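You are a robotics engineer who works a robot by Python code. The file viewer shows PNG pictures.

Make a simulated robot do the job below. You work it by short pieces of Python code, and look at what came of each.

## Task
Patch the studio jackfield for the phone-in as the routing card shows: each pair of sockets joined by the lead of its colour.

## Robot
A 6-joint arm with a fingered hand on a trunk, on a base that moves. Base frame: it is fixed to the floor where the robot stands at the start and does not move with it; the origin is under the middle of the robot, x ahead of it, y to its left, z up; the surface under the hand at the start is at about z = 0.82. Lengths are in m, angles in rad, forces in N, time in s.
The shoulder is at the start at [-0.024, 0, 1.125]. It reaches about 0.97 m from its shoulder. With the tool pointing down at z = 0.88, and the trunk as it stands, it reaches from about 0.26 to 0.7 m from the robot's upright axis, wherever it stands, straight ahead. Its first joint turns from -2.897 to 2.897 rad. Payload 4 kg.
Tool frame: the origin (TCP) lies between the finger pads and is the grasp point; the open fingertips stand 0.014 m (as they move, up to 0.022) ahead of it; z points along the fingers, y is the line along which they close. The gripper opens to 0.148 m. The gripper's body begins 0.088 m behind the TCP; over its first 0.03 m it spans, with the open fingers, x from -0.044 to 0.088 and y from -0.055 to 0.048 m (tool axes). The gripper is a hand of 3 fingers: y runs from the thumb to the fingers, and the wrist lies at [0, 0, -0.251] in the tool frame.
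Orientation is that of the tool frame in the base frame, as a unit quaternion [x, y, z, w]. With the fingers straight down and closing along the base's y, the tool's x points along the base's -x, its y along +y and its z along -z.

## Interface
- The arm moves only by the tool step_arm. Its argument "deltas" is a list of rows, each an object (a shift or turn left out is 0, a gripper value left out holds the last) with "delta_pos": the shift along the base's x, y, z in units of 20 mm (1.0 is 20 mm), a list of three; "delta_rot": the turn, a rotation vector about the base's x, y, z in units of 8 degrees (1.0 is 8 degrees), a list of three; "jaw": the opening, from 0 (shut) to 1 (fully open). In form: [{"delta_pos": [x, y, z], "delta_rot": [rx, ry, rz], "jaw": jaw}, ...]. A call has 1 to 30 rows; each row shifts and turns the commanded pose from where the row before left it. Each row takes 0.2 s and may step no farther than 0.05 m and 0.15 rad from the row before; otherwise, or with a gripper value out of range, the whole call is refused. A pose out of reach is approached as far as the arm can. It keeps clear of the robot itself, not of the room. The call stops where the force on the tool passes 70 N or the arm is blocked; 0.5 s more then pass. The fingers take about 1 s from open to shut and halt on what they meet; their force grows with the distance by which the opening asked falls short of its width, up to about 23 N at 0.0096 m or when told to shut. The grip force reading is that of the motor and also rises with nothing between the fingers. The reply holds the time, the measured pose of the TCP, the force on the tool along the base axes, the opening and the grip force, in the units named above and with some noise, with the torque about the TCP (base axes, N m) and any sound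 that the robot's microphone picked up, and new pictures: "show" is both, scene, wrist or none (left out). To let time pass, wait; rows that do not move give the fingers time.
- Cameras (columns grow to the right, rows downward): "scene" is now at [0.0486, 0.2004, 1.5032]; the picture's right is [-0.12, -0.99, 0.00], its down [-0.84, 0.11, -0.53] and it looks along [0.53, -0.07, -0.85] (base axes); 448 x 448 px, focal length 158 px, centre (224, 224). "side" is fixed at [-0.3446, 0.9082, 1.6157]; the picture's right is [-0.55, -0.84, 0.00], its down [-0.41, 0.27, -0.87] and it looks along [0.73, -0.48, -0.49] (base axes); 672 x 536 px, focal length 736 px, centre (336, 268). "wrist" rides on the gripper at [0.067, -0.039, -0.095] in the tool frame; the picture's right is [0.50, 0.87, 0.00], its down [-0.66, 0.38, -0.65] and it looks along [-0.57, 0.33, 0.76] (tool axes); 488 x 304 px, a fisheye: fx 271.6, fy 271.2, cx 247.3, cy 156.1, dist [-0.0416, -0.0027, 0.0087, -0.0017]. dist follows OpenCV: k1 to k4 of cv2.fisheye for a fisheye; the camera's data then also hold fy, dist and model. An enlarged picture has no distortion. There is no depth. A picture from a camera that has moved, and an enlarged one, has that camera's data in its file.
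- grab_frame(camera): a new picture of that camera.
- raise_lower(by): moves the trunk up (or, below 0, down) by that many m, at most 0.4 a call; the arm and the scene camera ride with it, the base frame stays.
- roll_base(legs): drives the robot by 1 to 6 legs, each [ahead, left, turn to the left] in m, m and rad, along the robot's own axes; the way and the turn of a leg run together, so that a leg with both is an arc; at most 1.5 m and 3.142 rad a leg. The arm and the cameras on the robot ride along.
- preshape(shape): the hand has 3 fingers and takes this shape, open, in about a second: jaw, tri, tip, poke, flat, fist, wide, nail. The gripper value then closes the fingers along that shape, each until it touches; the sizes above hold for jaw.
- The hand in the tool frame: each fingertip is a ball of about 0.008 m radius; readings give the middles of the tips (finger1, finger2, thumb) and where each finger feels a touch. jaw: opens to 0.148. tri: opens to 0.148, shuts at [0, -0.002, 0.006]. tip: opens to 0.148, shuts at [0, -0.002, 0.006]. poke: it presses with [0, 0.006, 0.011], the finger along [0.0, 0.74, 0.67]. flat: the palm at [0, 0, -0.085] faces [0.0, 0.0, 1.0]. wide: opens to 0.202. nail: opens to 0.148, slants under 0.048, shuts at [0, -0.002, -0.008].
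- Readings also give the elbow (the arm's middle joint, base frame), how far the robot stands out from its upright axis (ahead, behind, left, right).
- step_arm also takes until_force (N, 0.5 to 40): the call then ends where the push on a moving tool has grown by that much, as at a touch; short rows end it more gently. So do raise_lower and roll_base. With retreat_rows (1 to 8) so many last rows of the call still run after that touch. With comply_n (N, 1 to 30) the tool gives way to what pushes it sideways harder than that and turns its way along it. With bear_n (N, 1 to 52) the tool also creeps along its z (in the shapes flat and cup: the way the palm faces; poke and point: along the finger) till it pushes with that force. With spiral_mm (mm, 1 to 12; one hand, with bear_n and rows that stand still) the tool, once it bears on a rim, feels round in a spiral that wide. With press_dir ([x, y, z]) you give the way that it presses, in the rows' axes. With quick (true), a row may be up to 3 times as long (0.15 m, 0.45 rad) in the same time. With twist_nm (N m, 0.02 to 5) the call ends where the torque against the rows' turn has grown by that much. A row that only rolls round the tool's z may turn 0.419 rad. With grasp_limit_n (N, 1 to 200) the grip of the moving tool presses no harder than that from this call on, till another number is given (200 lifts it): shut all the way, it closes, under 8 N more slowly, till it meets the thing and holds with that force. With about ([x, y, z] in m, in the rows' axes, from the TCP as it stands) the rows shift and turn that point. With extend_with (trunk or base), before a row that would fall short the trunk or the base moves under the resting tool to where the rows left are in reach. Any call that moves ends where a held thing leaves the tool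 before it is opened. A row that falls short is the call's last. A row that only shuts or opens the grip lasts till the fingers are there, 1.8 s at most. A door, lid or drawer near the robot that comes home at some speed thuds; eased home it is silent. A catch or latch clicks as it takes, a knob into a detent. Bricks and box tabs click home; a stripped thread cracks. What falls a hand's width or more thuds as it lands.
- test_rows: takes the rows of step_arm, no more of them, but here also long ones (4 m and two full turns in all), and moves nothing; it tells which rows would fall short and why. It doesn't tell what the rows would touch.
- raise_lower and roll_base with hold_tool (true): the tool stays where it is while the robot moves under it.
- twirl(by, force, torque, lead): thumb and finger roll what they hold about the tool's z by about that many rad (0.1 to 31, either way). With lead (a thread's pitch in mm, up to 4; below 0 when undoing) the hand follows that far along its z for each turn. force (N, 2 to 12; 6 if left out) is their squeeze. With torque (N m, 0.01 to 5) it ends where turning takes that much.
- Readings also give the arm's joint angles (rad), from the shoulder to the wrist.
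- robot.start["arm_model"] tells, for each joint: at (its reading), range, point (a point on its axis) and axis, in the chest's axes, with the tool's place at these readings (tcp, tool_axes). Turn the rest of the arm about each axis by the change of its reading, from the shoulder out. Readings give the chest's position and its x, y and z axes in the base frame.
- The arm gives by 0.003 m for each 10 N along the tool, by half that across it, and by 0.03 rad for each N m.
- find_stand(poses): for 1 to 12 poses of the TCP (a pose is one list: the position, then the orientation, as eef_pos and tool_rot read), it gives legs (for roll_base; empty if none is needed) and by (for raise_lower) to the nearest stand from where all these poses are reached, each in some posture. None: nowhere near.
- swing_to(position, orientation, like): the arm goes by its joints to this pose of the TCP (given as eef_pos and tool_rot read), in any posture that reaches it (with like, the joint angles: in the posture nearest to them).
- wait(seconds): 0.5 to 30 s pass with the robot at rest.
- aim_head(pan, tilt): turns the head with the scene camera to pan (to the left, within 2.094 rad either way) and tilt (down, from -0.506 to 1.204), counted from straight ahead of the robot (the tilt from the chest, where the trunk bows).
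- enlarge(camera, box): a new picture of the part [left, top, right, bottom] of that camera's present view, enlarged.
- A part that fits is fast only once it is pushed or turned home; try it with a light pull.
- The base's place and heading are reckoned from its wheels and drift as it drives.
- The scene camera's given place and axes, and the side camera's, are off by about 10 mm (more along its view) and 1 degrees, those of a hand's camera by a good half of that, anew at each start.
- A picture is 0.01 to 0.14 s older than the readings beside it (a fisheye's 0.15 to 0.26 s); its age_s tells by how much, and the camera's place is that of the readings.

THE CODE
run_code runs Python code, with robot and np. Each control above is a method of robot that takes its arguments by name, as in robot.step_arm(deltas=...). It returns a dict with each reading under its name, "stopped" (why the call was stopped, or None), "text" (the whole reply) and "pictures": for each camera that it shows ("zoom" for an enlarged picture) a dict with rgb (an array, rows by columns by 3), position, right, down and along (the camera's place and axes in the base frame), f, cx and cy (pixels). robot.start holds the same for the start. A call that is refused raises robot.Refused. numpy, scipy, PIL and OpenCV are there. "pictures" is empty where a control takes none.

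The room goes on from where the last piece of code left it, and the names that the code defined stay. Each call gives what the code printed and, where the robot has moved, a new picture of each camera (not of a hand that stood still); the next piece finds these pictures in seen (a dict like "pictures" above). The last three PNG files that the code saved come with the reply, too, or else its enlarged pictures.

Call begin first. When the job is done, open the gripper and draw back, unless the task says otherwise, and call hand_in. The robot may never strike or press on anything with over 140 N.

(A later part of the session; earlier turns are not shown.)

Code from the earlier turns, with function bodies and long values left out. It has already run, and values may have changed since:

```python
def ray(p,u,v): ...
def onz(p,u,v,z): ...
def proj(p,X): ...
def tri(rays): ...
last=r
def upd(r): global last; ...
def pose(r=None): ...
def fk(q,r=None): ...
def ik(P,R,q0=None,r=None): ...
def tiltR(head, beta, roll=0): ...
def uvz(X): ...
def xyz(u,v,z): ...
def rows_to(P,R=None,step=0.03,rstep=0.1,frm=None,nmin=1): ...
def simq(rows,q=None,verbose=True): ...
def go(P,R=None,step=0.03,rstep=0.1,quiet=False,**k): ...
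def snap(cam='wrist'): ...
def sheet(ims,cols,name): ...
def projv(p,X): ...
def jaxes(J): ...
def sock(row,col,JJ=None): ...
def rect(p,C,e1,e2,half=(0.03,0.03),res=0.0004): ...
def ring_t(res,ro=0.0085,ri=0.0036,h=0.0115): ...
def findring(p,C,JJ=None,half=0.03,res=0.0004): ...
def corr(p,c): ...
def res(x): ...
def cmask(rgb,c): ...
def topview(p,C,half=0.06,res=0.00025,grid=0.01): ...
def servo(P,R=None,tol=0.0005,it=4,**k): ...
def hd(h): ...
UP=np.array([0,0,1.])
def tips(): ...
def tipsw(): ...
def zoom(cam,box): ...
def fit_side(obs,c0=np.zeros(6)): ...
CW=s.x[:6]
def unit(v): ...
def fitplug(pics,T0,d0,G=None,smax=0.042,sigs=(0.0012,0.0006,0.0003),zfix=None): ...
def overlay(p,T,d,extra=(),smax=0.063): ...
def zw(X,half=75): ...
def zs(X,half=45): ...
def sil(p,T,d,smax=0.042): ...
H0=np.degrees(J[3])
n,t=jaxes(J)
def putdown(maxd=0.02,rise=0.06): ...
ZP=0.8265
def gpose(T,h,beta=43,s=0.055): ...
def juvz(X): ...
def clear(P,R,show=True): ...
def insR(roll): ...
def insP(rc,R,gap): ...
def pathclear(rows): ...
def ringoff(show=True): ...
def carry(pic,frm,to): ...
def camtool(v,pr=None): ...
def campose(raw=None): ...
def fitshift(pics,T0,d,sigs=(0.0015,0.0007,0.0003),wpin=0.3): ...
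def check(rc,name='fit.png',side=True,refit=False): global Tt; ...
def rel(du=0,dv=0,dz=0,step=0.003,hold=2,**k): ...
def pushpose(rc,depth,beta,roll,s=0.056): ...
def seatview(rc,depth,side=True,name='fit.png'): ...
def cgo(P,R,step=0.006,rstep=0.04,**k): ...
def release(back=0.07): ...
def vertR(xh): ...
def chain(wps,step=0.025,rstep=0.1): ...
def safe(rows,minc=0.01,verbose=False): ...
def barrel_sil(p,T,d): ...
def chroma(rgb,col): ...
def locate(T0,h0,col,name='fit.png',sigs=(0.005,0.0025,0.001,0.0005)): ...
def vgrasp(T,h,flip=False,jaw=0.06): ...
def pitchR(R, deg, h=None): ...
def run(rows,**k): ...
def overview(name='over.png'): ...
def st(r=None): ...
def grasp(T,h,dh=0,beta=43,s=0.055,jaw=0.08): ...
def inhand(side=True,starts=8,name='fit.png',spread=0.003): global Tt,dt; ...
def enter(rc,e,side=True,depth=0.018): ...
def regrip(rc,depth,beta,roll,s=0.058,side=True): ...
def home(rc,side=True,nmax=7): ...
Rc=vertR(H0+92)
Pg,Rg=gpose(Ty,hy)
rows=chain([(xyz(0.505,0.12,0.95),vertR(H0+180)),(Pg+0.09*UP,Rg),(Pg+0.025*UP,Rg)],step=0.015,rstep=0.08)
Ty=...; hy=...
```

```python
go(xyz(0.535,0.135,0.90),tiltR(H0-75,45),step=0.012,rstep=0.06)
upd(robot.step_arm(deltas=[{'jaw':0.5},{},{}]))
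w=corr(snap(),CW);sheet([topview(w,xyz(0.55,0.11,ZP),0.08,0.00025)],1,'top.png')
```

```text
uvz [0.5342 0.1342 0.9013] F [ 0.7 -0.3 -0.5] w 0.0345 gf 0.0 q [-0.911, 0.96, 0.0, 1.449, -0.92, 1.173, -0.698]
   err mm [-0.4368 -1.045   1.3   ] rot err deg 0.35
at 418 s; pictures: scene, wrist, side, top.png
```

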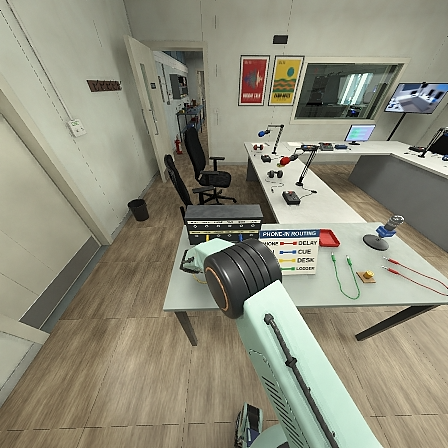

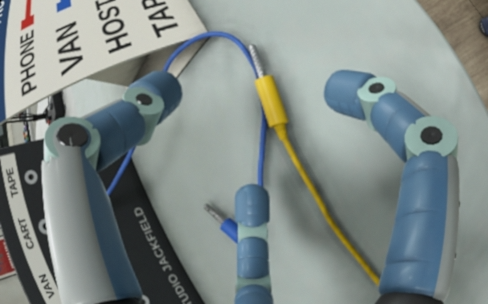

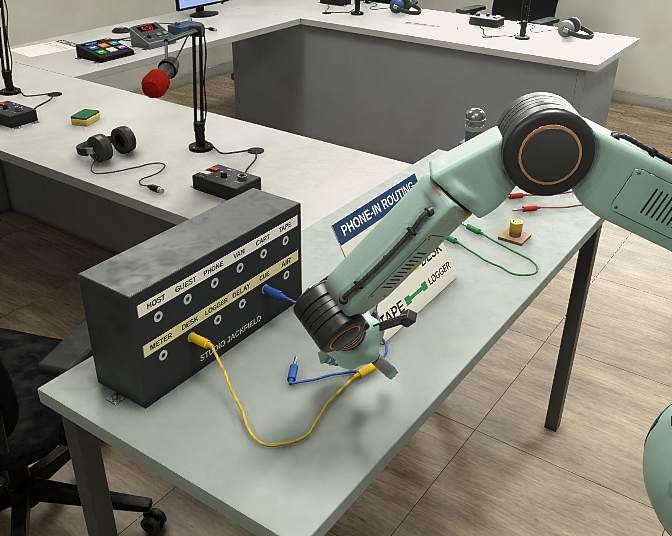

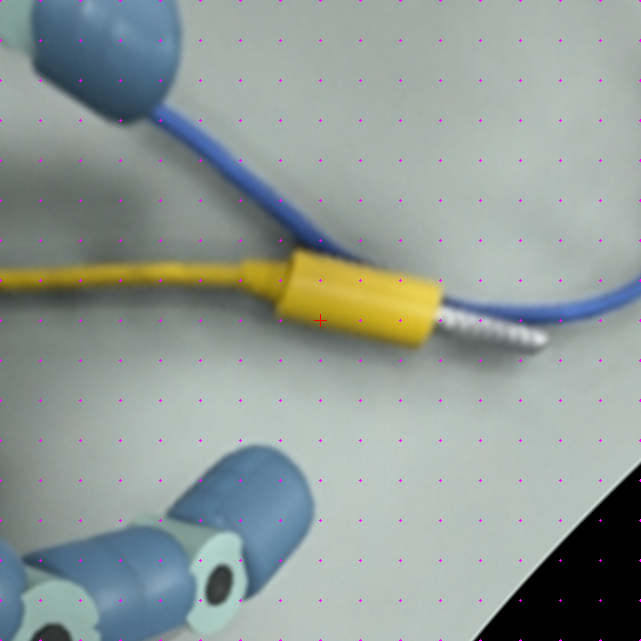

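```python
Ty,hy=xyz(0.5455,0.0535,ZP),H0-102
Pg,Rg=gpose(Ty,hy,beta=46,s=0.05)
upd(robot.step_arm(deltas=[{'jaw':0.3},{}]))
rows=chain([(Pg+0.028*UP,Rg)],step=0.01,rstep=0.06)
if safe(rows):
    run(rows+[{}]);st();Ty,hy=locate(Ty,hy,'yellow')
```

```text
path clearance {'table': (0.031, 'f1t'), 'card': (0.069, 'tht'), 'box': (0.142, 'wrist'), (1, 5): (0.113, 'f2k'), (1, 2): (0.135, 'w2')}
ik err 0.0 min|q5| 1.2 end q [-0.78  1.2   0.    1.   -0.67  1.45 -0.66]
uvz [0.5545 0.101  0.8646] F [-0.1  0.6  0.1] w 0.0439 gf 0.0 q [-0.784, 1.196, 0.0, 1.0, -0.665, 1.447, -0.663]
plug tip uvz [0.5432 0.056  0.8265] rel heading -103.3 cost -0.56
at 421 s; pictures: scene, wrist, side, fit.png
```

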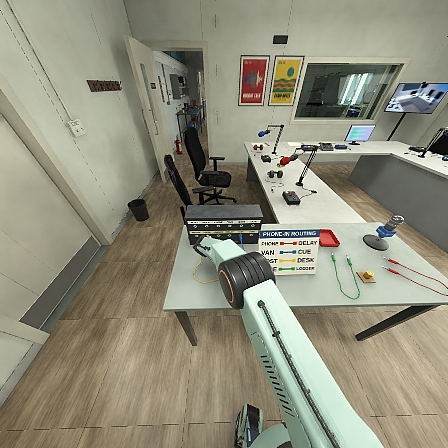

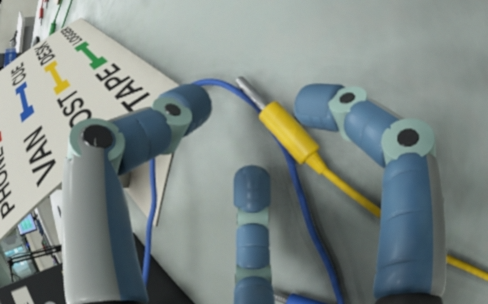

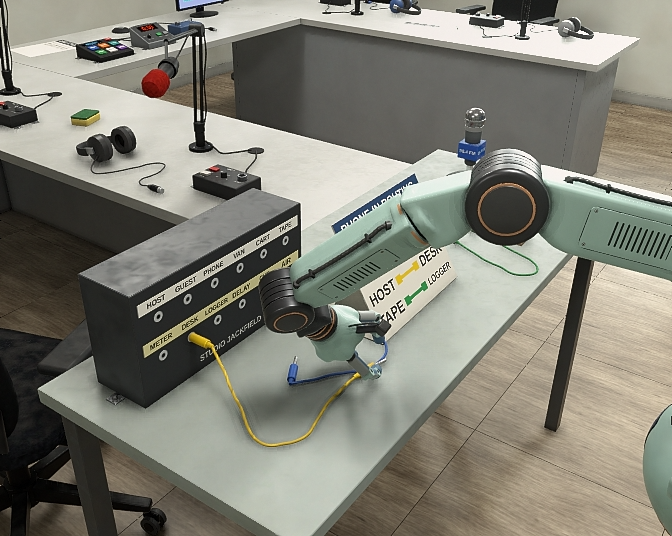

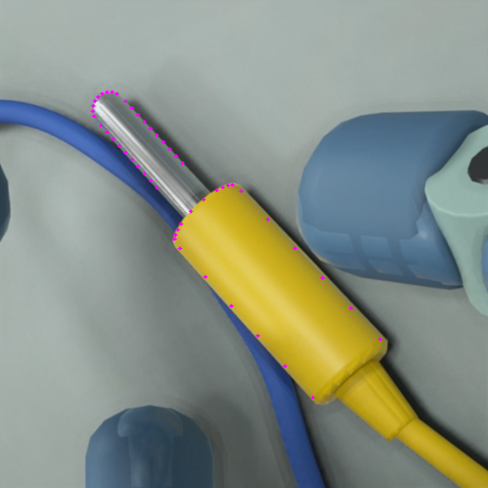

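```python
if grasp(Ty,hy,beta=45,s=0.051,jaw=0.09):
    robot.enlarge(camera='side',box=[320,325,420,405]);robot.enlarge(camera='wrist',box=[150,40,350,220])
```

```text
lateral err mm [-3.2606  0.6467  0.    ]
STOPPED stopped in row 8: the force on the tool changed by as much as was asked; the commanded pos
[0.8275 0.828  0.8539]
uvz [0.5531 0.1011 0.8383] F [-0.3  0.2  3.9] w 0.016 gf 0.0 q [-0.784, 1.267, 0.0, 0.941, -0.667, 1.454, -0.632]
   > touch: [[0.0096, 0.009, 0.012], [-0.0068, 0.006, 0.0058], -]
uvz [0.5527 0.1024 0.8372] F [0.2 0.3 4.3] w 0.0128 gf 2.0 q [-0.784, 1.271, 0.0, 0.934, -0.667, 1.456, -0.632]
   > touch: [[0.0082, 0.0039, 0.0057], [-0.0072, 0.004, 0.0058], [0.0006, -0.0071, 0.0092]]
w 0.0128 gf 2.0 tips [[0.0138, 0.0054, 0.0045], [-0.0121, 0.0018, 0.004], [-0.0002, -0.0114, 0.0049]] r [0.0148 0.0122 0.0114]
[0.8301 0.8332 0.8417]
STOPPED stopped in row 4: the held thing left the tool; the commanded pose is now the measured one
uvz [0.5536 0.1015 0.8398] F [1.  0.5 3.3] w 0.0136 gf 0.0 q [-0.784, 1.262, 0.0, 0.941, -0.667, 1.456, -0.635]
   > touch: [[0.0073, 0.0094, 0.0069], [-0.0068, 0.0077, 0.0071], -]
   > stopped in row 4: the held thing left the tool; the commanded pose is now the measured one
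w 0.0136 gf 0.0 tips [[0.0141, 0.0082, 0.0061], [-0.0138, 0.0068, 0.006], [0.0004, -0.0137, 0.0055]] r [0.0163 0.0154 0.0137]
at 432 s; pictures: scene, wrist, side, 501_zoom.png, 502_zoom.png
```

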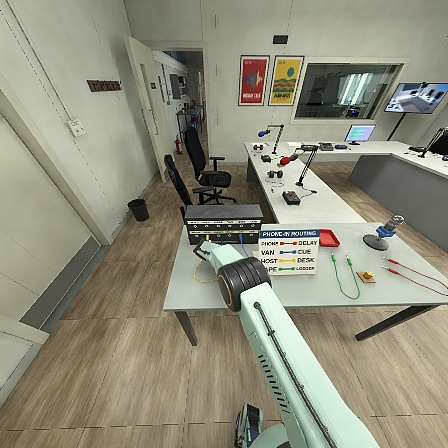

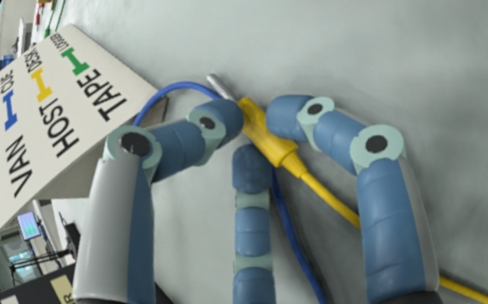

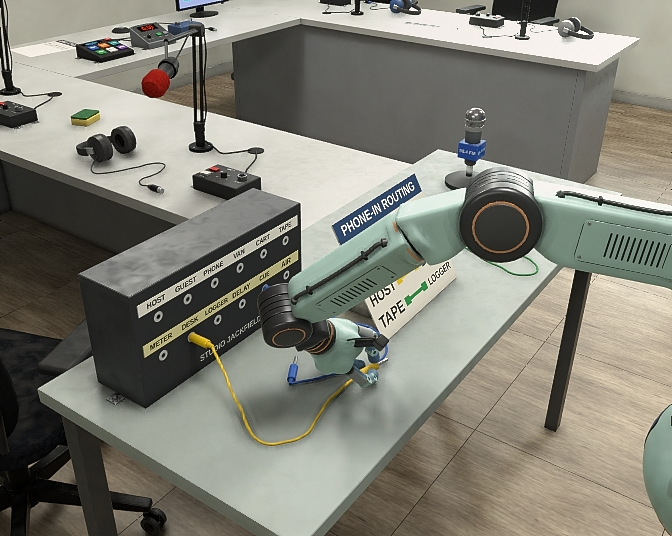

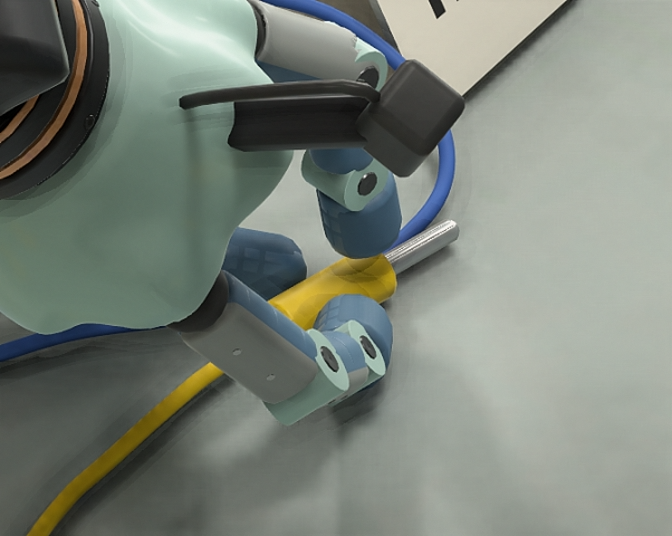

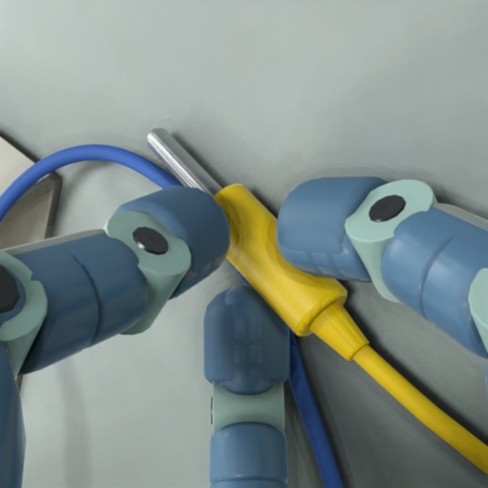

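```python
print(tipsw()[:,2])
upd(robot.step_arm(deltas=[{'jaw':0.065,'delta_pos':[0,0,-0.04]},{},{},{}]));st();tips();print(tipsw()[:,2])
rel(dz=0.017,step=0.003);st();tips()
robot.enlarge(camera='side',box=[320,325,420,405]);robot.enlarge(camera='wrist',box=[150,40,350,220]);
```

```text
[0.8296 0.8309 0.8455]
uvz [0.5537 0.1009 0.8389] F [-0.  -0.1  0.2] w 0.0119 gf 6.1 q [-0.784, 1.265, 0.0, 0.937, -0.665, 1.457, -0.635]
   > touch: [[0.0067, 0.0053, 0.006], [-0.0072, 0.0046, 0.0055], [0.0004, -0.003, 0.0077]]
w 0.0119 gf 6.1 tips [[0.0125, 0.0037, 0.0051], [-0.0126, 0.0033, 0.0054], [0.0002, -0.0078, 0.0029]] r [0.013  0.013  0.0078]
[0.8326 0.8328 0.8423]
uvz [0.553  0.1036 0.8548] F [-0.2 -0.1 -0.2] w 0.0128 gf 6.5 q [-0.785, 1.232, 0.0, 0.958, -0.663, 1.466, -0.641]
   > touch: [[0.0071, 0.0058, 0.0057], [-0.0072, 0.0054, 0.0055], -]
w 0.0128 gf 6.5 tips [[0.0125, 0.0037, 0.0051], [-0.0126, 0.0044, 0.0049], [0.0006, -0.0091, 0.0034]] r [0.013  0.0133 0.0091]
at 435 s; pictures: scene, wrist, side, 506_zoom.png, 507_zoom.png
```

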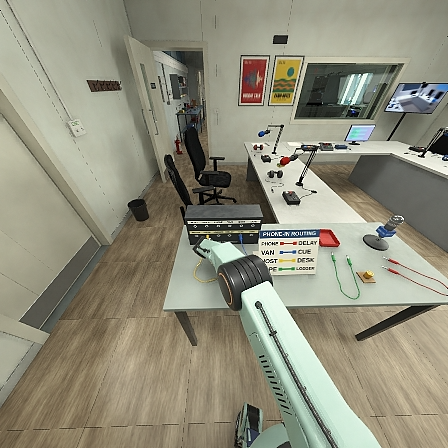

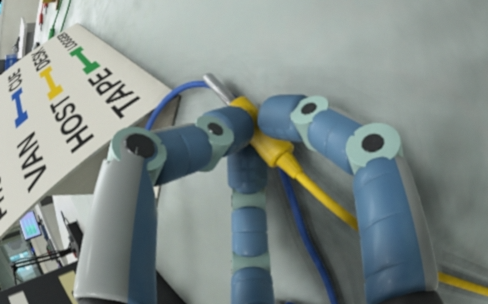

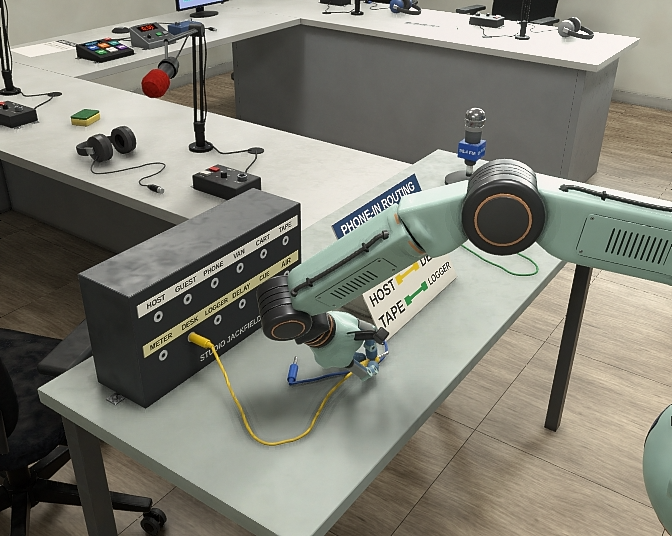

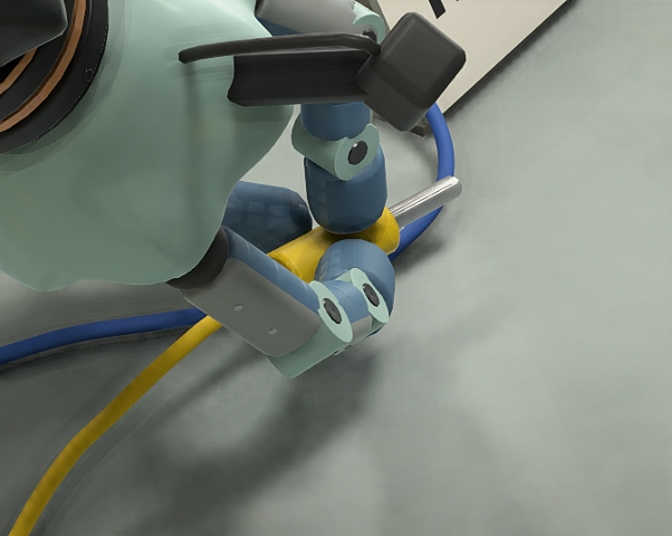

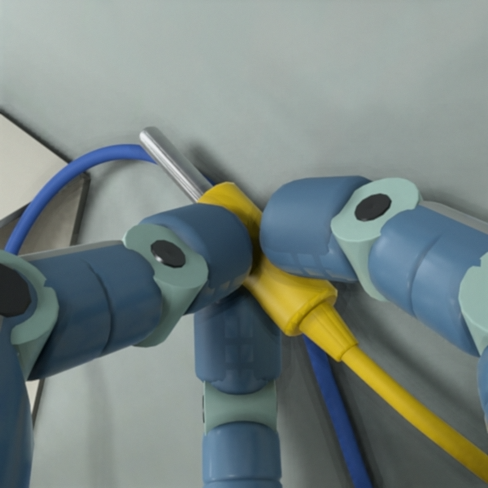

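```python
upd(robot.step_arm(deltas=[{'jaw':0.04},{},{},{}]));st();tips()
Tt=np.array([0.0,-0.027,0.049]);dt=unit(np.array([0,-0.65,0.76]))
RC=(0,1);R=insR(0)
p,R0=pose()
rows=chain([(p+0.05*UP,R0),(xyz(0.60,0.19,0.95),tiltR(H0-50,43)),(xyz(0.62,0.29,0.97),R)],step=0.008,rstep=0.04)
print(ik(insP(RC,R,-0.03),R))
if safe(rows):
    run(rows+[{}]);st();tips();inhand()
```

```text
uvz [0.553  0.1036 0.8548] F [-0.1 -0.1  0. ] w 0.0108 gf 12.2 q [-0.785, 1.232, 0.0, 0.958, -0.663, 1.466, -0.641]
   > touch: [[0.008, 0.0025, 0.0086], [-0.0056, 0.0041, 0.0097], -]
w 0.0108 gf 12.2 tips [[0.0109, 0.0018, 0.0037], [-0.0116, 0.0028, 0.0042], [0.0001, -0.0053, 0.001]] r [0.011  0.0119 0.0053]
(array([-0.8956,  1.0901,  0.    ,  0.912 , -1.0555,  0.5056, -1.8471]), np.float64(6.194752097214779e-12))
path clearance {'table': (0.027, 'f2t'), 'card': (0.072, 'tht'), 'box': (0.142, 'wrist'), (1, 5): (0.115, 'f2k'), (1, 2): (0.112, 'tht')}
ik err 0.0 min|q5| 0.51 end q [-0.95  0.74  0.    1.73 -1.91  0.51 -0.85]
uvz [0.6217 0.2883 0.9708] F [-0.2 -0.  -0.1] w 0.0109 gf 11.9 q [-0.946, 0.744, 0.0, 1.719, -1.895, 0.506, -0.867]
   > touch: [[0.0071, 0.0024, 0.0099], [-0.0069, 0.0041, 0.0099], -]
w 0.0109 gf 11.9 tips [[0.0109, 0.0018, 0.0037], [-0.0116, 0.0028, 0.0042], [0.0001, -0.0043, 0.0012]] r [0.011  0.0119 0.0043]
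tip tool [-0.002  -0.0339  0.0449] d tool [-0.0388 -0.8166  0.576 ] | d uvz [0.9689 0.0361 0.2447] cost -3.91
at 449 s; pictures: scene, wrist, side, fit.png
```

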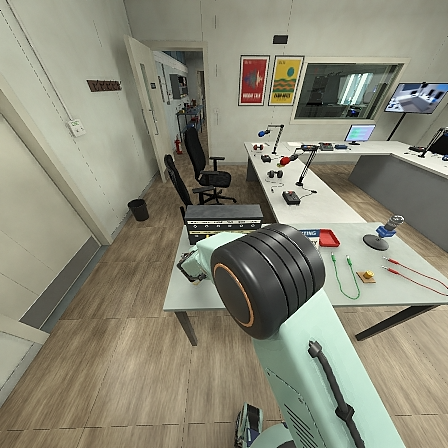

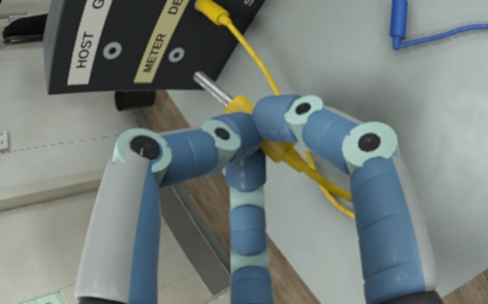

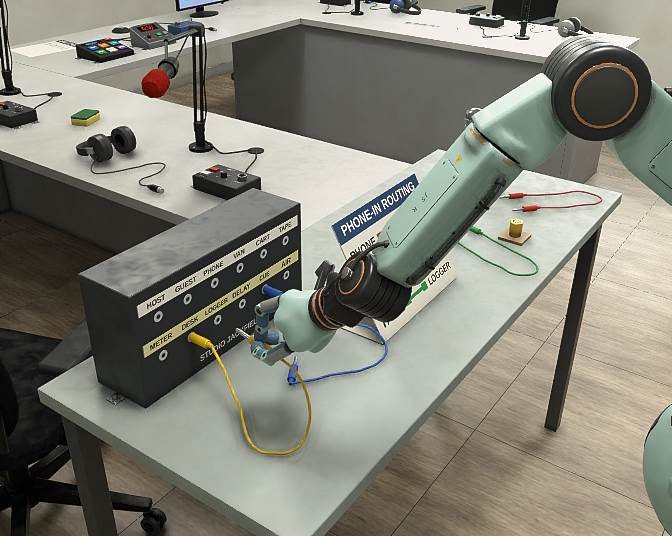

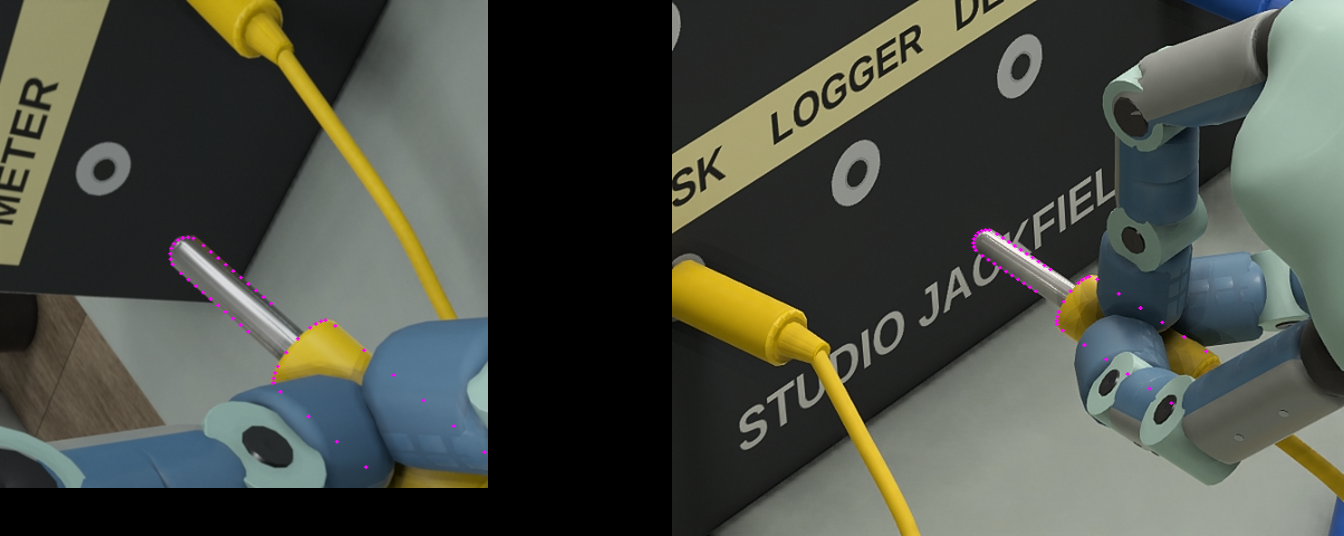

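```python
ROLL=8;R=insR(ROLL);P1=insP(RC,R,0.06);P2=insP(RC,R,0.012)
print(ik(insP(RC,R,-0.02),R));clear(insP(RC,R,-0.02),R)
rows=chain([(P1,R),(P2,R)],step=0.008,rstep=0.04)
if safe(rows):
    run(rows+[{}]);st();tips()
    e,dl=check(RC,refit=True)
```

```text
(array([-0.8439,  1.1212,  0.    ,  0.6996, -0.3795,  0.6892, -2.3915]), np.float64(1.4498774802902174e-08))
{'table': (0.154, 'f1t'), 'card': (0.213, 'cam'), 'box': (0.005, 'thd'), (1, 5): (0.216, 'f1k'), (1, 2): (0.079, 'f1d')}
path clearance {'table': (0.137, 'f1t'), 'card': (0.205, 'cam'), 'box': (0.037, 'thd'), (1, 5): (0.213, 'f1d'), (1, 2): (0.081, 'f1d')}
ik err 0.0 min|q5| 0.39 end q [-0.87  1.    0.    0.96 -0.47  0.58 -2.27]
uvz [0.7276 0.3399 0.9887] F [ 0.2  0.2 -0.1] w 0.0109 gf 12.2 q [-0.866, 0.995, 0.0, 0.969, -0.482, 0.562, -2.255]
   > touch: [[0.0073, 0.0038, 0.0098], [-0.0068, 0.0039, 0.011], -]
w 0.0109 gf 12.2 tips [[0.0109, 0.0018, 0.0037], [-0.0116, 0.0028, 0.0042], [0.0001, -0.0043, 0.0012]] r [0.011  0.0119 0.0043]
rings [(0, 1), (1, 1)] hand offset mm [ 0.99 -0.08 -0.  ] rms px 0.16
refit shift mm [-0.7033 -1.2362  2.2852]
Tt [-0.0011 -0.0347  0.0425]
tip-socket mm [-12.4  -0.2   0.6] d [ 1.    -0.001  0.004]
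at 453 s; pictures: scene, wrist, side, fit.png
```

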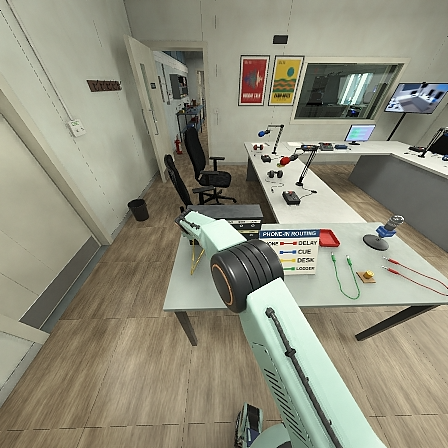

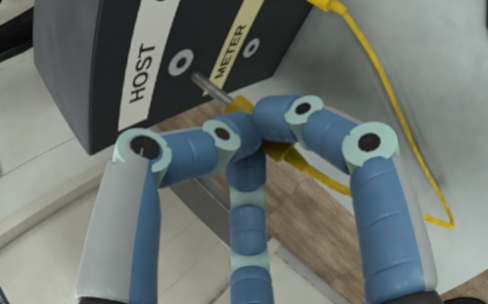

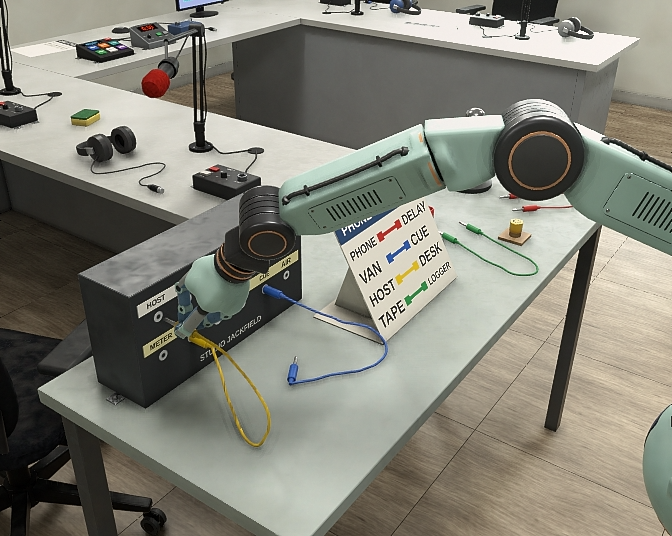

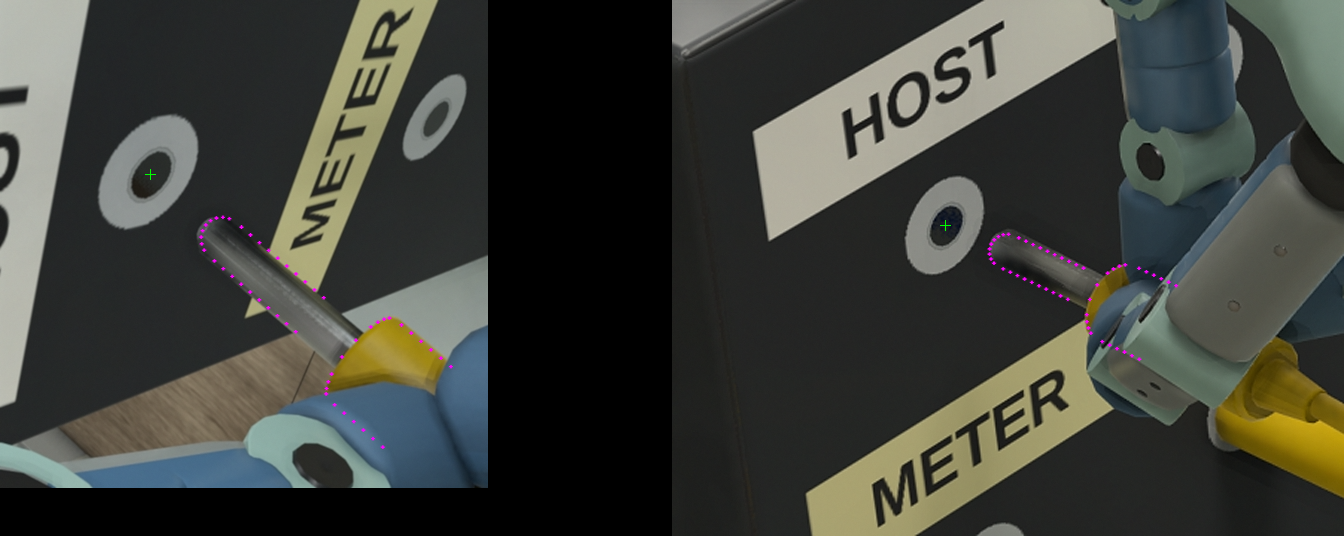

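```python
p,R=campose();Tt=Tt+R.inv().apply(0.0006*UP);e=e+0.0006*UP
e,dl=enter(RC,e,depth=0.017)
```

```text
rings [(1, 1)] hand offset mm [1.   1.78 1.15] rms px 0.01
tip-socket mm [-5.1 -1.2  2.2] d [1.    0.001 0.005]
rings [(0, 1), (1, 1)] hand offset mm [-0.26  2.04 -1.3 ] rms px 0.11
tip-socket mm [-4.7  0.5 -1. ] d [ 1.    -0.     0.005]
uvz [0.7512 0.34   0.9881] F [-2.   0.3 -0.2] w 0.0109 gf 12.0 q [-0.85, 1.08, 0.0, 0.799, -0.414, 0.634, -2.344]
   > touch: [[0.0064, 0.0028, 0.0098], [-0.0071, 0.0037, 0.0104], -]
rings [(1, 1)] hand offset mm [0.4  0.92 0.54] rms px 0.0
tip-socket mm [10.3 -0.3  0.5] d [ 1.    -0.001  0.004]
STOPPED stopped in row 3: the held thing left the tool; the commanded pose is now the measured one
uvz [0.7515 0.3403 0.9865] F [-0.6 -0.1 -0.3] w 0.0109 gf 11.5 q [-0.85, 1.082, 0.0, 0.791, -0.41, 0.637, -2.347]
   > touch: [[0.007, 0.0038, 0.0107], [-0.007, 0.0038, 0.0114], -]
   > stopped in row 3: the held thing left the tool; the commanded pose is now the measured one
w 0.0109 gf 11.5 tips [[0.0109, 0.0018, 0.0037], [-0.0102, 0.0026, 0.0041], [0.0001, -0.0043, 0.0012]] r [0.011  0.0105 0.0043]
rings [(1, 1)] hand offset mm [-0.17  0.23  0.04] rms px 0.0
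tip-socket mm [11.1  0.   1.2] d [ 1.    -0.     0.006]
at 461 s; pictures: scene, wrist, side, fit.png
```

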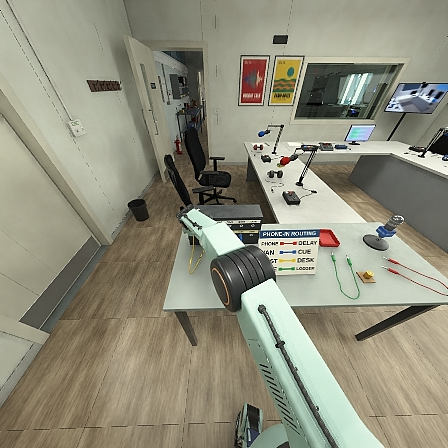

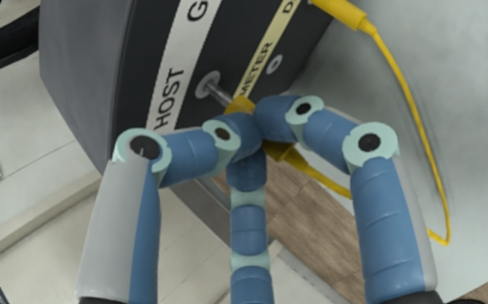

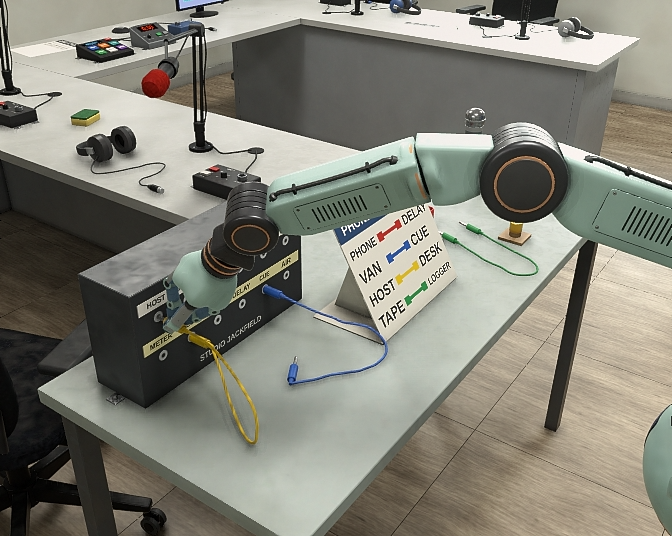

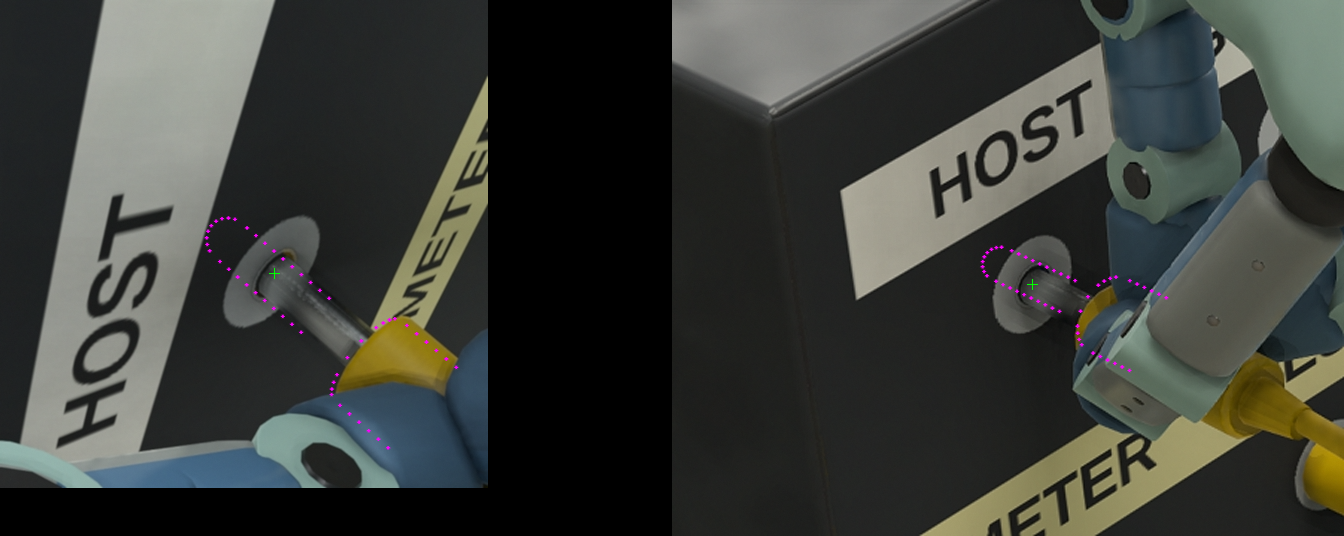

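```python
rel(0,0,0.001,hold=2);st()
for i in range(3):
    rel(0.0025,step=0.0008,hold=1,until_force=5);st();tips()
    if last['stopped']: break
e,dl=check(RC)
```

```text
uvz [0.7514 0.3403 0.9863] F [-0.2 -0.1 -0.2] w 0.0109 gf 11.9 q [-0.85, 1.082, 0.0, 0.791, -0.412, 0.637, -2.347]
   > touch: [[0.007, 0.0033, 0.0104], [-0.0065, 0.0046, 0.0112], -]
uvz [0.7525 0.34   0.9892] F [-3.5 -0.2 -1. ] w 0.0109 gf 12.2 q [-0.848, 1.089, 0.0, 0.775, -0.403, 0.648, -2.358]
   > touch: [[0.0068, 0.0049, 0.011], [-0.0068, 0.005, 0.0113], -]
w 0.0109 gf 12.2 tips [[0.0109, 0.0018, 0.0037], [-0.0108, 0.0031, 0.0037], [0.0001, -0.0043, 0.0012]] r [0.011  0.0112 0.0043]
uvz [0.7556 0.3398 0.9874] F [-2.1 -1.1 -0.2] w 0.0108 gf 12.3 q [-0.848, 1.101, 0.0, 0.75, -0.398, 0.656, -2.365]
   > touch: [[0.0075, 0.0036, 0.0106], [-0.0065, 0.0039, 0.0097], -]
w 0.0108 gf 12.3 tips [[0.0109, 0.0018, 0.0037], [-0.0108, 0.0031, 0.0037], [0.0001, -0.0043, 0.0012]] r [0.011  0.0112 0.0043]
uvz [0.7582 0.3407 0.9885] F [-3.1 -1.5  0.5] w 0.0109 gf 11.6 q [-0.845, 1.114, 0.0, 0.726, -0.389, 0.668, -2.375]
   > touch: [[0.0062, 0.0029, 0.0089], [-0.006, 0.0039, 0.0091], -]
w 0.0109 gf 11.6 tips [[0.0109, 0.0018, 0.0037], [-0.0101, 0.0028, 0.0037], [0.0001, -0.0043, 0.0012]] r [0.011  0.0105 0.0043]
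rings [(1, 1)] hand offset mm [-0.45  0.46  0.05] rms px 0.0
tip-socket mm [17.9  0.2  1.6] d [ 1.    -0.001  0.006]
at 466 s; pictures: scene, wrist, side, fit.png
```

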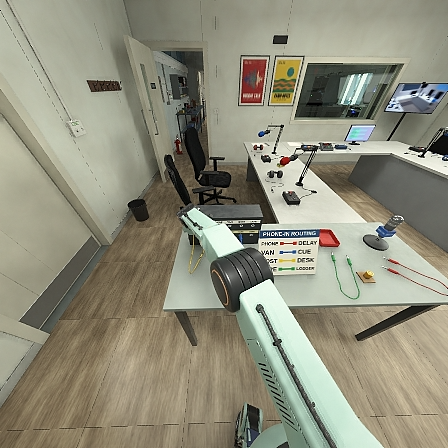

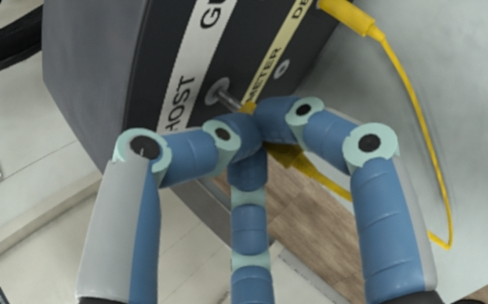

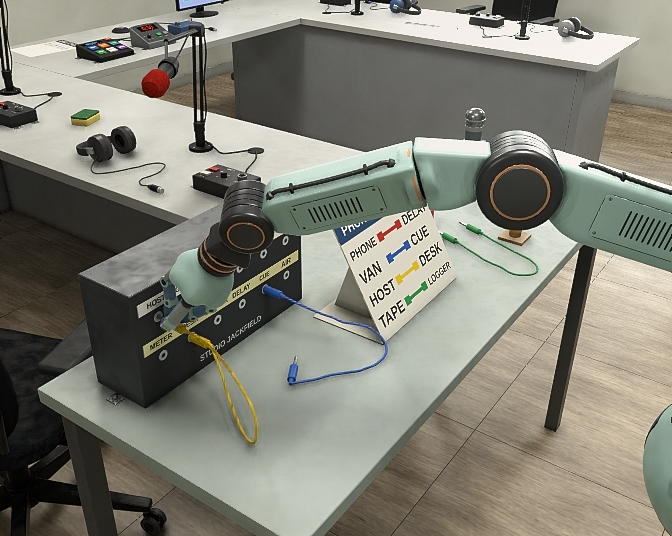

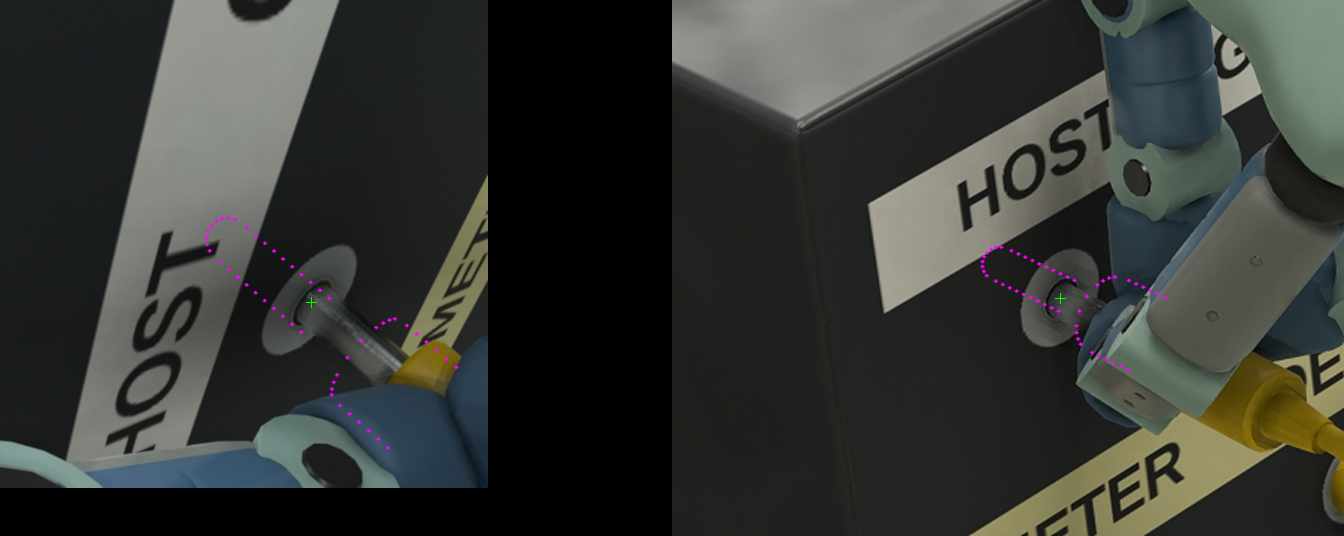

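```python
upd(robot.step_arm(deltas=[{'jaw':0.12},{},{}]));st();tips()
rel(-0.006,0,0.001,hold=0)
upd(robot.step_arm(deltas=[{'jaw':0.25,'delta_pos':(-0.009*n/0.02).tolist()},{},{}]));st();tips()
seatview(RC,0.010)
```

```text
uvz [0.7589 0.3414 0.9875] F [-0.7 -0.6  0.8] w 0.018 gf 0.1 q [-0.845, 1.114, 0.0, 0.724, -0.389, 0.667, -2.377]
w 0.018 gf 0.1 tips [[0.0162, 0.0096, 0.0058], [-0.0152, 0.0091, 0.0068], [0.0001, -0.0167, 0.0063]] r [0.0188 0.0177 0.0167]
uvz [0.7446 0.3412 0.9886] F [-0.2  0.2 -0.2] w 0.037 gf 0.0 q [-0.857, 1.049, 0.0, 0.857, -0.436, 0.609, -2.314]
w 0.037 gf 0.0 tips [[0.0227, 0.0143, 0.0059], [-0.0233, 0.0138, 0.006], [-0.0001, -0.0269, 0.0055]] r [0.0268 0.0271 0.0269]
rings [(1, 1)] hand offset mm [-0.27  0.43  0.08] rms px 0.0
at 470 s; pictures: scene, wrist, side, fit.png
```

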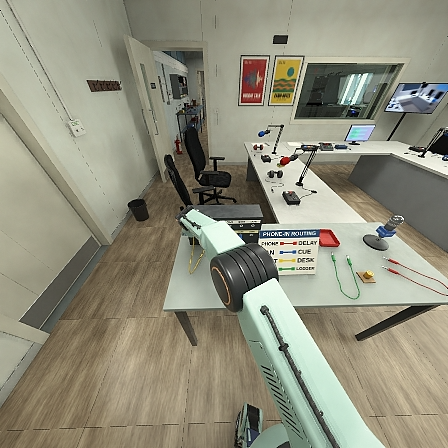

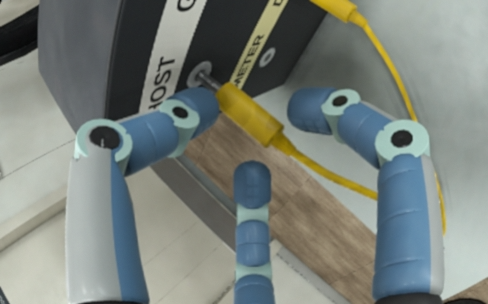

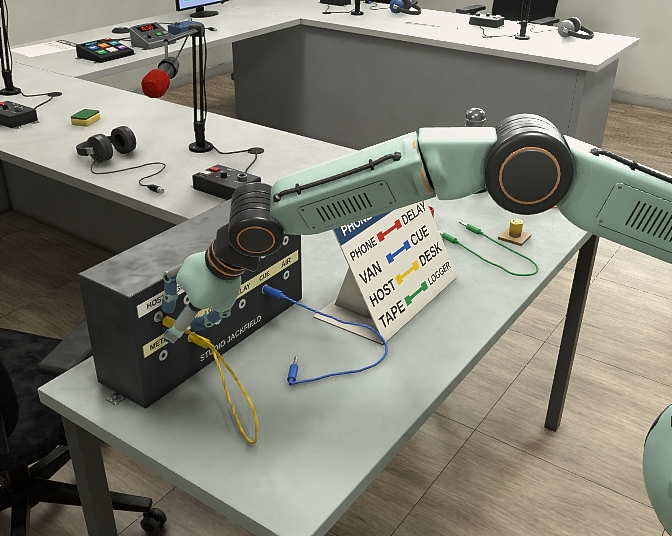

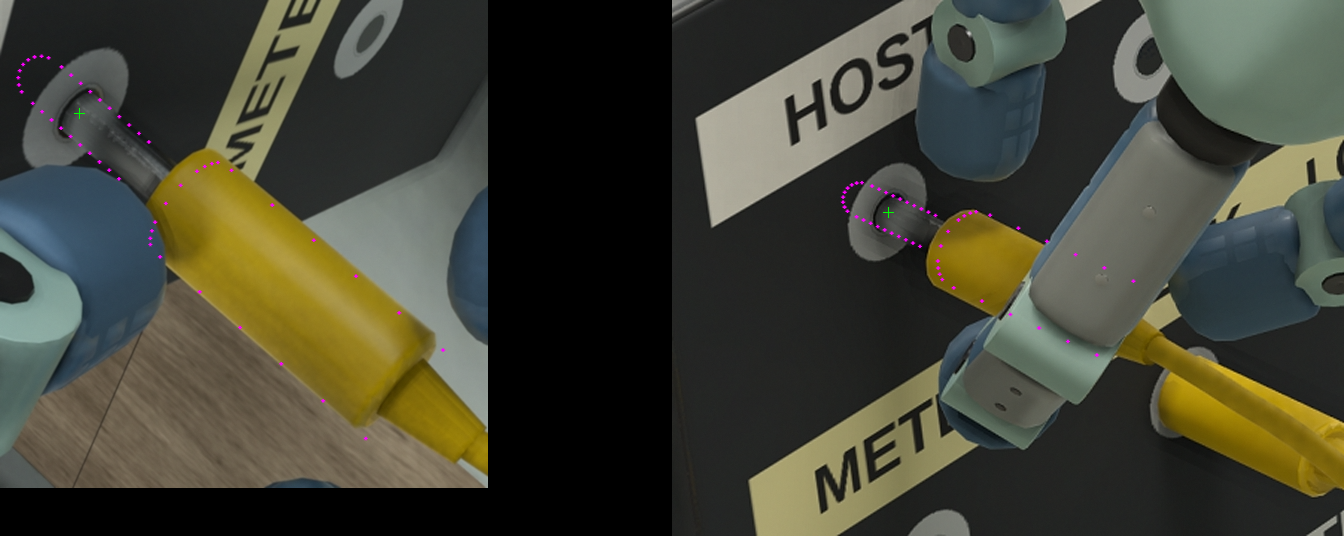

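```python
P,R=pushpose(RC,0.0125,32,5,0.058);safe(rows_to(P,R,0.005,0.04));print(ik(pushpose(RC,0.036,32,5,0.058)[0],R))
regrip(RC,0.0125,32,5)
```

```text
path clearance {'table': (0.136, 'f1d'), 'card': (0.213, 'cam'), 'box': (0.022, 'thd'), (1, 5): (0.208, 'f1k'), (1, 2): (0.061, 'f1d')}
ik err 0.0 min|q5| 0.39 end q [-0.91  1.01  0.    1.21 -1.83  0.46 -0.98]
(array([-0.8905,  1.0667,  0.    ,  1.0884, -1.7057,  0.4289, -1.1295]), np.float64(3.5882702204814154e-10))
rings [(1, 1)] hand offset mm [-0.22  0.37  0.07] rms px 0.0
{'table': (0.136, 'f1d'), 'card': (0.215, 'cam'), 'box': (0.031, 'tht'), (1, 5): (0.208, 'f1k'), (1, 2): (0.061, 'f1d')}
no rings
err [ 0.1691  0.0199 -1.1618]
uvz [0.7454 0.3427 0.977 ] F [ 0.6 -0.2  0.6] w 0.0164 gf 20.8 q [-0.909, 1.011, 0.0, 1.208, -1.815, 0.45, -0.993]
   > touch: [[0.0059, 0.0035, 0.004], [-0.007, 0.0037, 0.0044], [-0.0001, -0.0095, 0.0072]]
w 0.0164 gf 20.8 tips [[0.0108, 0.0061, 0.0046], [-0.0109, 0.0057, 0.0047], [-0.0004, -0.0138, 0.0042]] r [0.0124 0.0123 0.0138]
rings [(1, 1)] hand offset mm [-0.96  1.42  0.02] rms px 0.0
at 478 s; pictures: scene, wrist, side, fit.png
```

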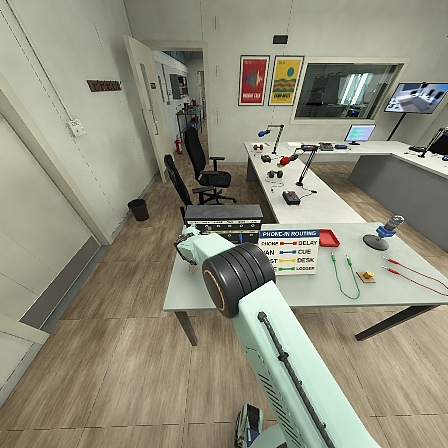

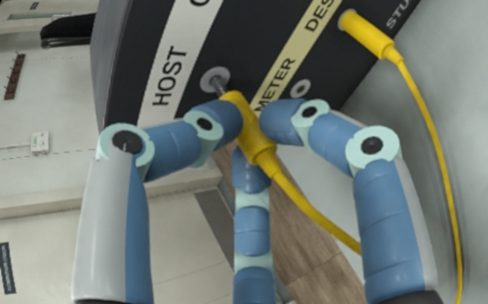

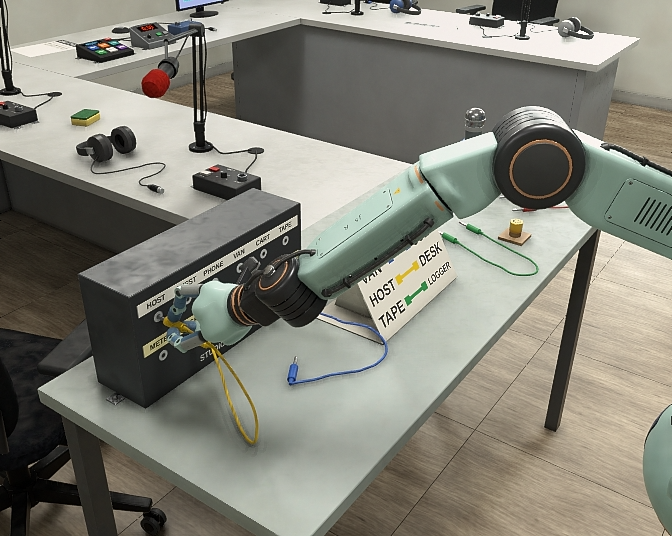

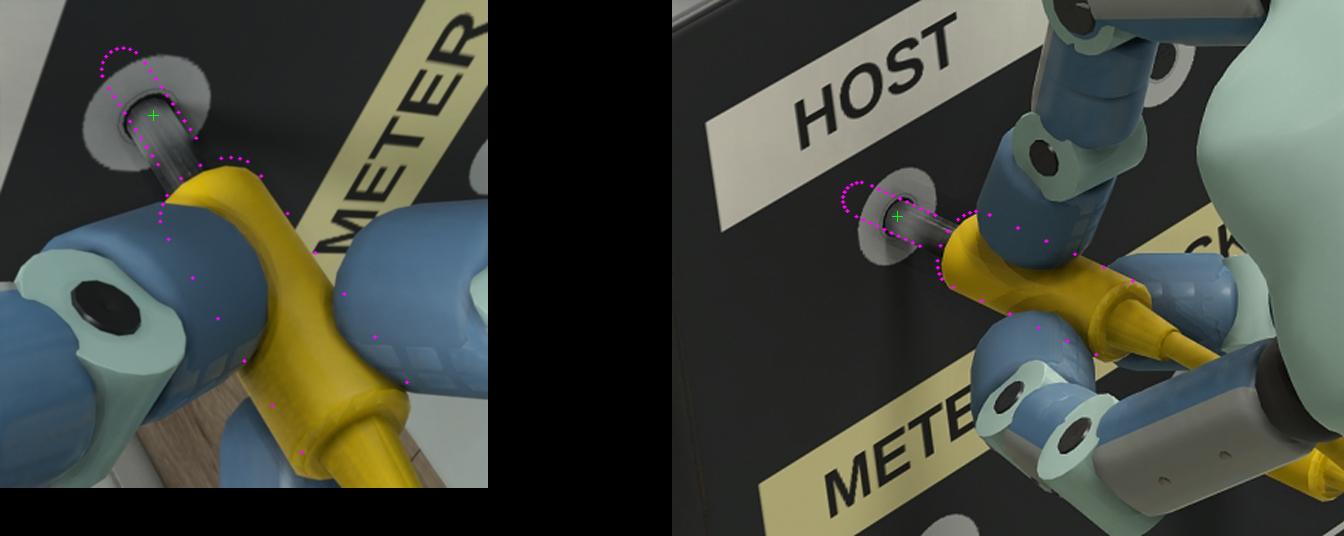

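```python
ok=home(RC,nmax=8);print(ok)
```

```text
uvz [0.747  0.3413 0.9778] F [-5.  -1.7  1.3] w 0.017 gf 23.0 q [-0.908, 1.018, 0.0, 1.19, -1.794, 0.449, -1.018]
   > touch: [[0.006, 0.0042, 0.0037], [-0.0072, 0.0047, 0.0027], [0.0002, -0.0096, 0.0055]]
uvz [0.7516 0.3413 0.9779] F [-3.4 -1.1  0.7] w 0.017 gf 23.5 q [-0.904, 1.025, 0.0, 1.171, -1.775, 0.442, -1.04]
   > touch: [[0.0062, 0.004, 0.0026], [-0.0067, 0.0042, 0.0019], [-0.0004, -0.0102, 0.0054]]
uvz [0.7525 0.3418 0.9785] F [-8.7 -3.4  1.1] w 0.0174 gf 23.4 q [-0.904, 1.031, 0.0, 1.157, -1.754, 0.44, -1.063]
   > touch: [[0.0065, 0.0037, 0.0038], [-0.0068, 0.0049, 0.0034], [-0.0001, -0.0086, 0.0064]]
uvz [0.7563 0.3417 0.9776] F [-14.4  -3.7   0. ] w 0.0169 gf 22.5 q [-0.901, 1.04, 0.0, 1.138, -1.728, 0.433, -1.094]
   > touch: [[0.0078, 0.0042, 0.0028], [-0.0057, 0.0066, 0.0031], [-0.0001, -0.0094, 0.0059]]
uvz [0.7604 0.3424 0.9775] F [-11.6  -3.9   1.1] w 0.0169 gf 22.7 q [-0.897, 1.051, 0.0, 1.115, -1.71, 0.431, -1.117]
   > touch: [[0.0073, 0.005, 0.0025], [-0.0058, 0.0049, 0.003], [-0.0005, -0.0082, 0.0059]]
uvz [0.7643 0.3418 0.9787] F [-11.   -3.8   1.2] w 0.0169 gf 22.7 q [-0.894, 1.061, 0.0, 1.093, -1.686, 0.428, -1.145]
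   > touch: [[0.0072, 0.0053, 0.0029], [-0.0052, 0.0054, 0.003], [-0.0001, -0.0087, 0.0063]]
   > heard: snap
after snap [-13.3  -5.    1.8]
pull [ 6.4 -0.4  3. ] after 6
uvz [0.7661 0.3413 0.9784] F [-3.1 -1.6  2.3] w 0.0168 gf 21.4 q [-0.894, 1.058, 0.0, 1.101, -1.71, 0.428, -1.121]
   > touch: [[0.0063, 0.0043, 0.0035], [-0.0062, 0.0035, 0.0024], [0.0, -0.0101, 0.0073]]
no rings
True
at 499 s; pictures: scene, wrist, side, fit.png
```

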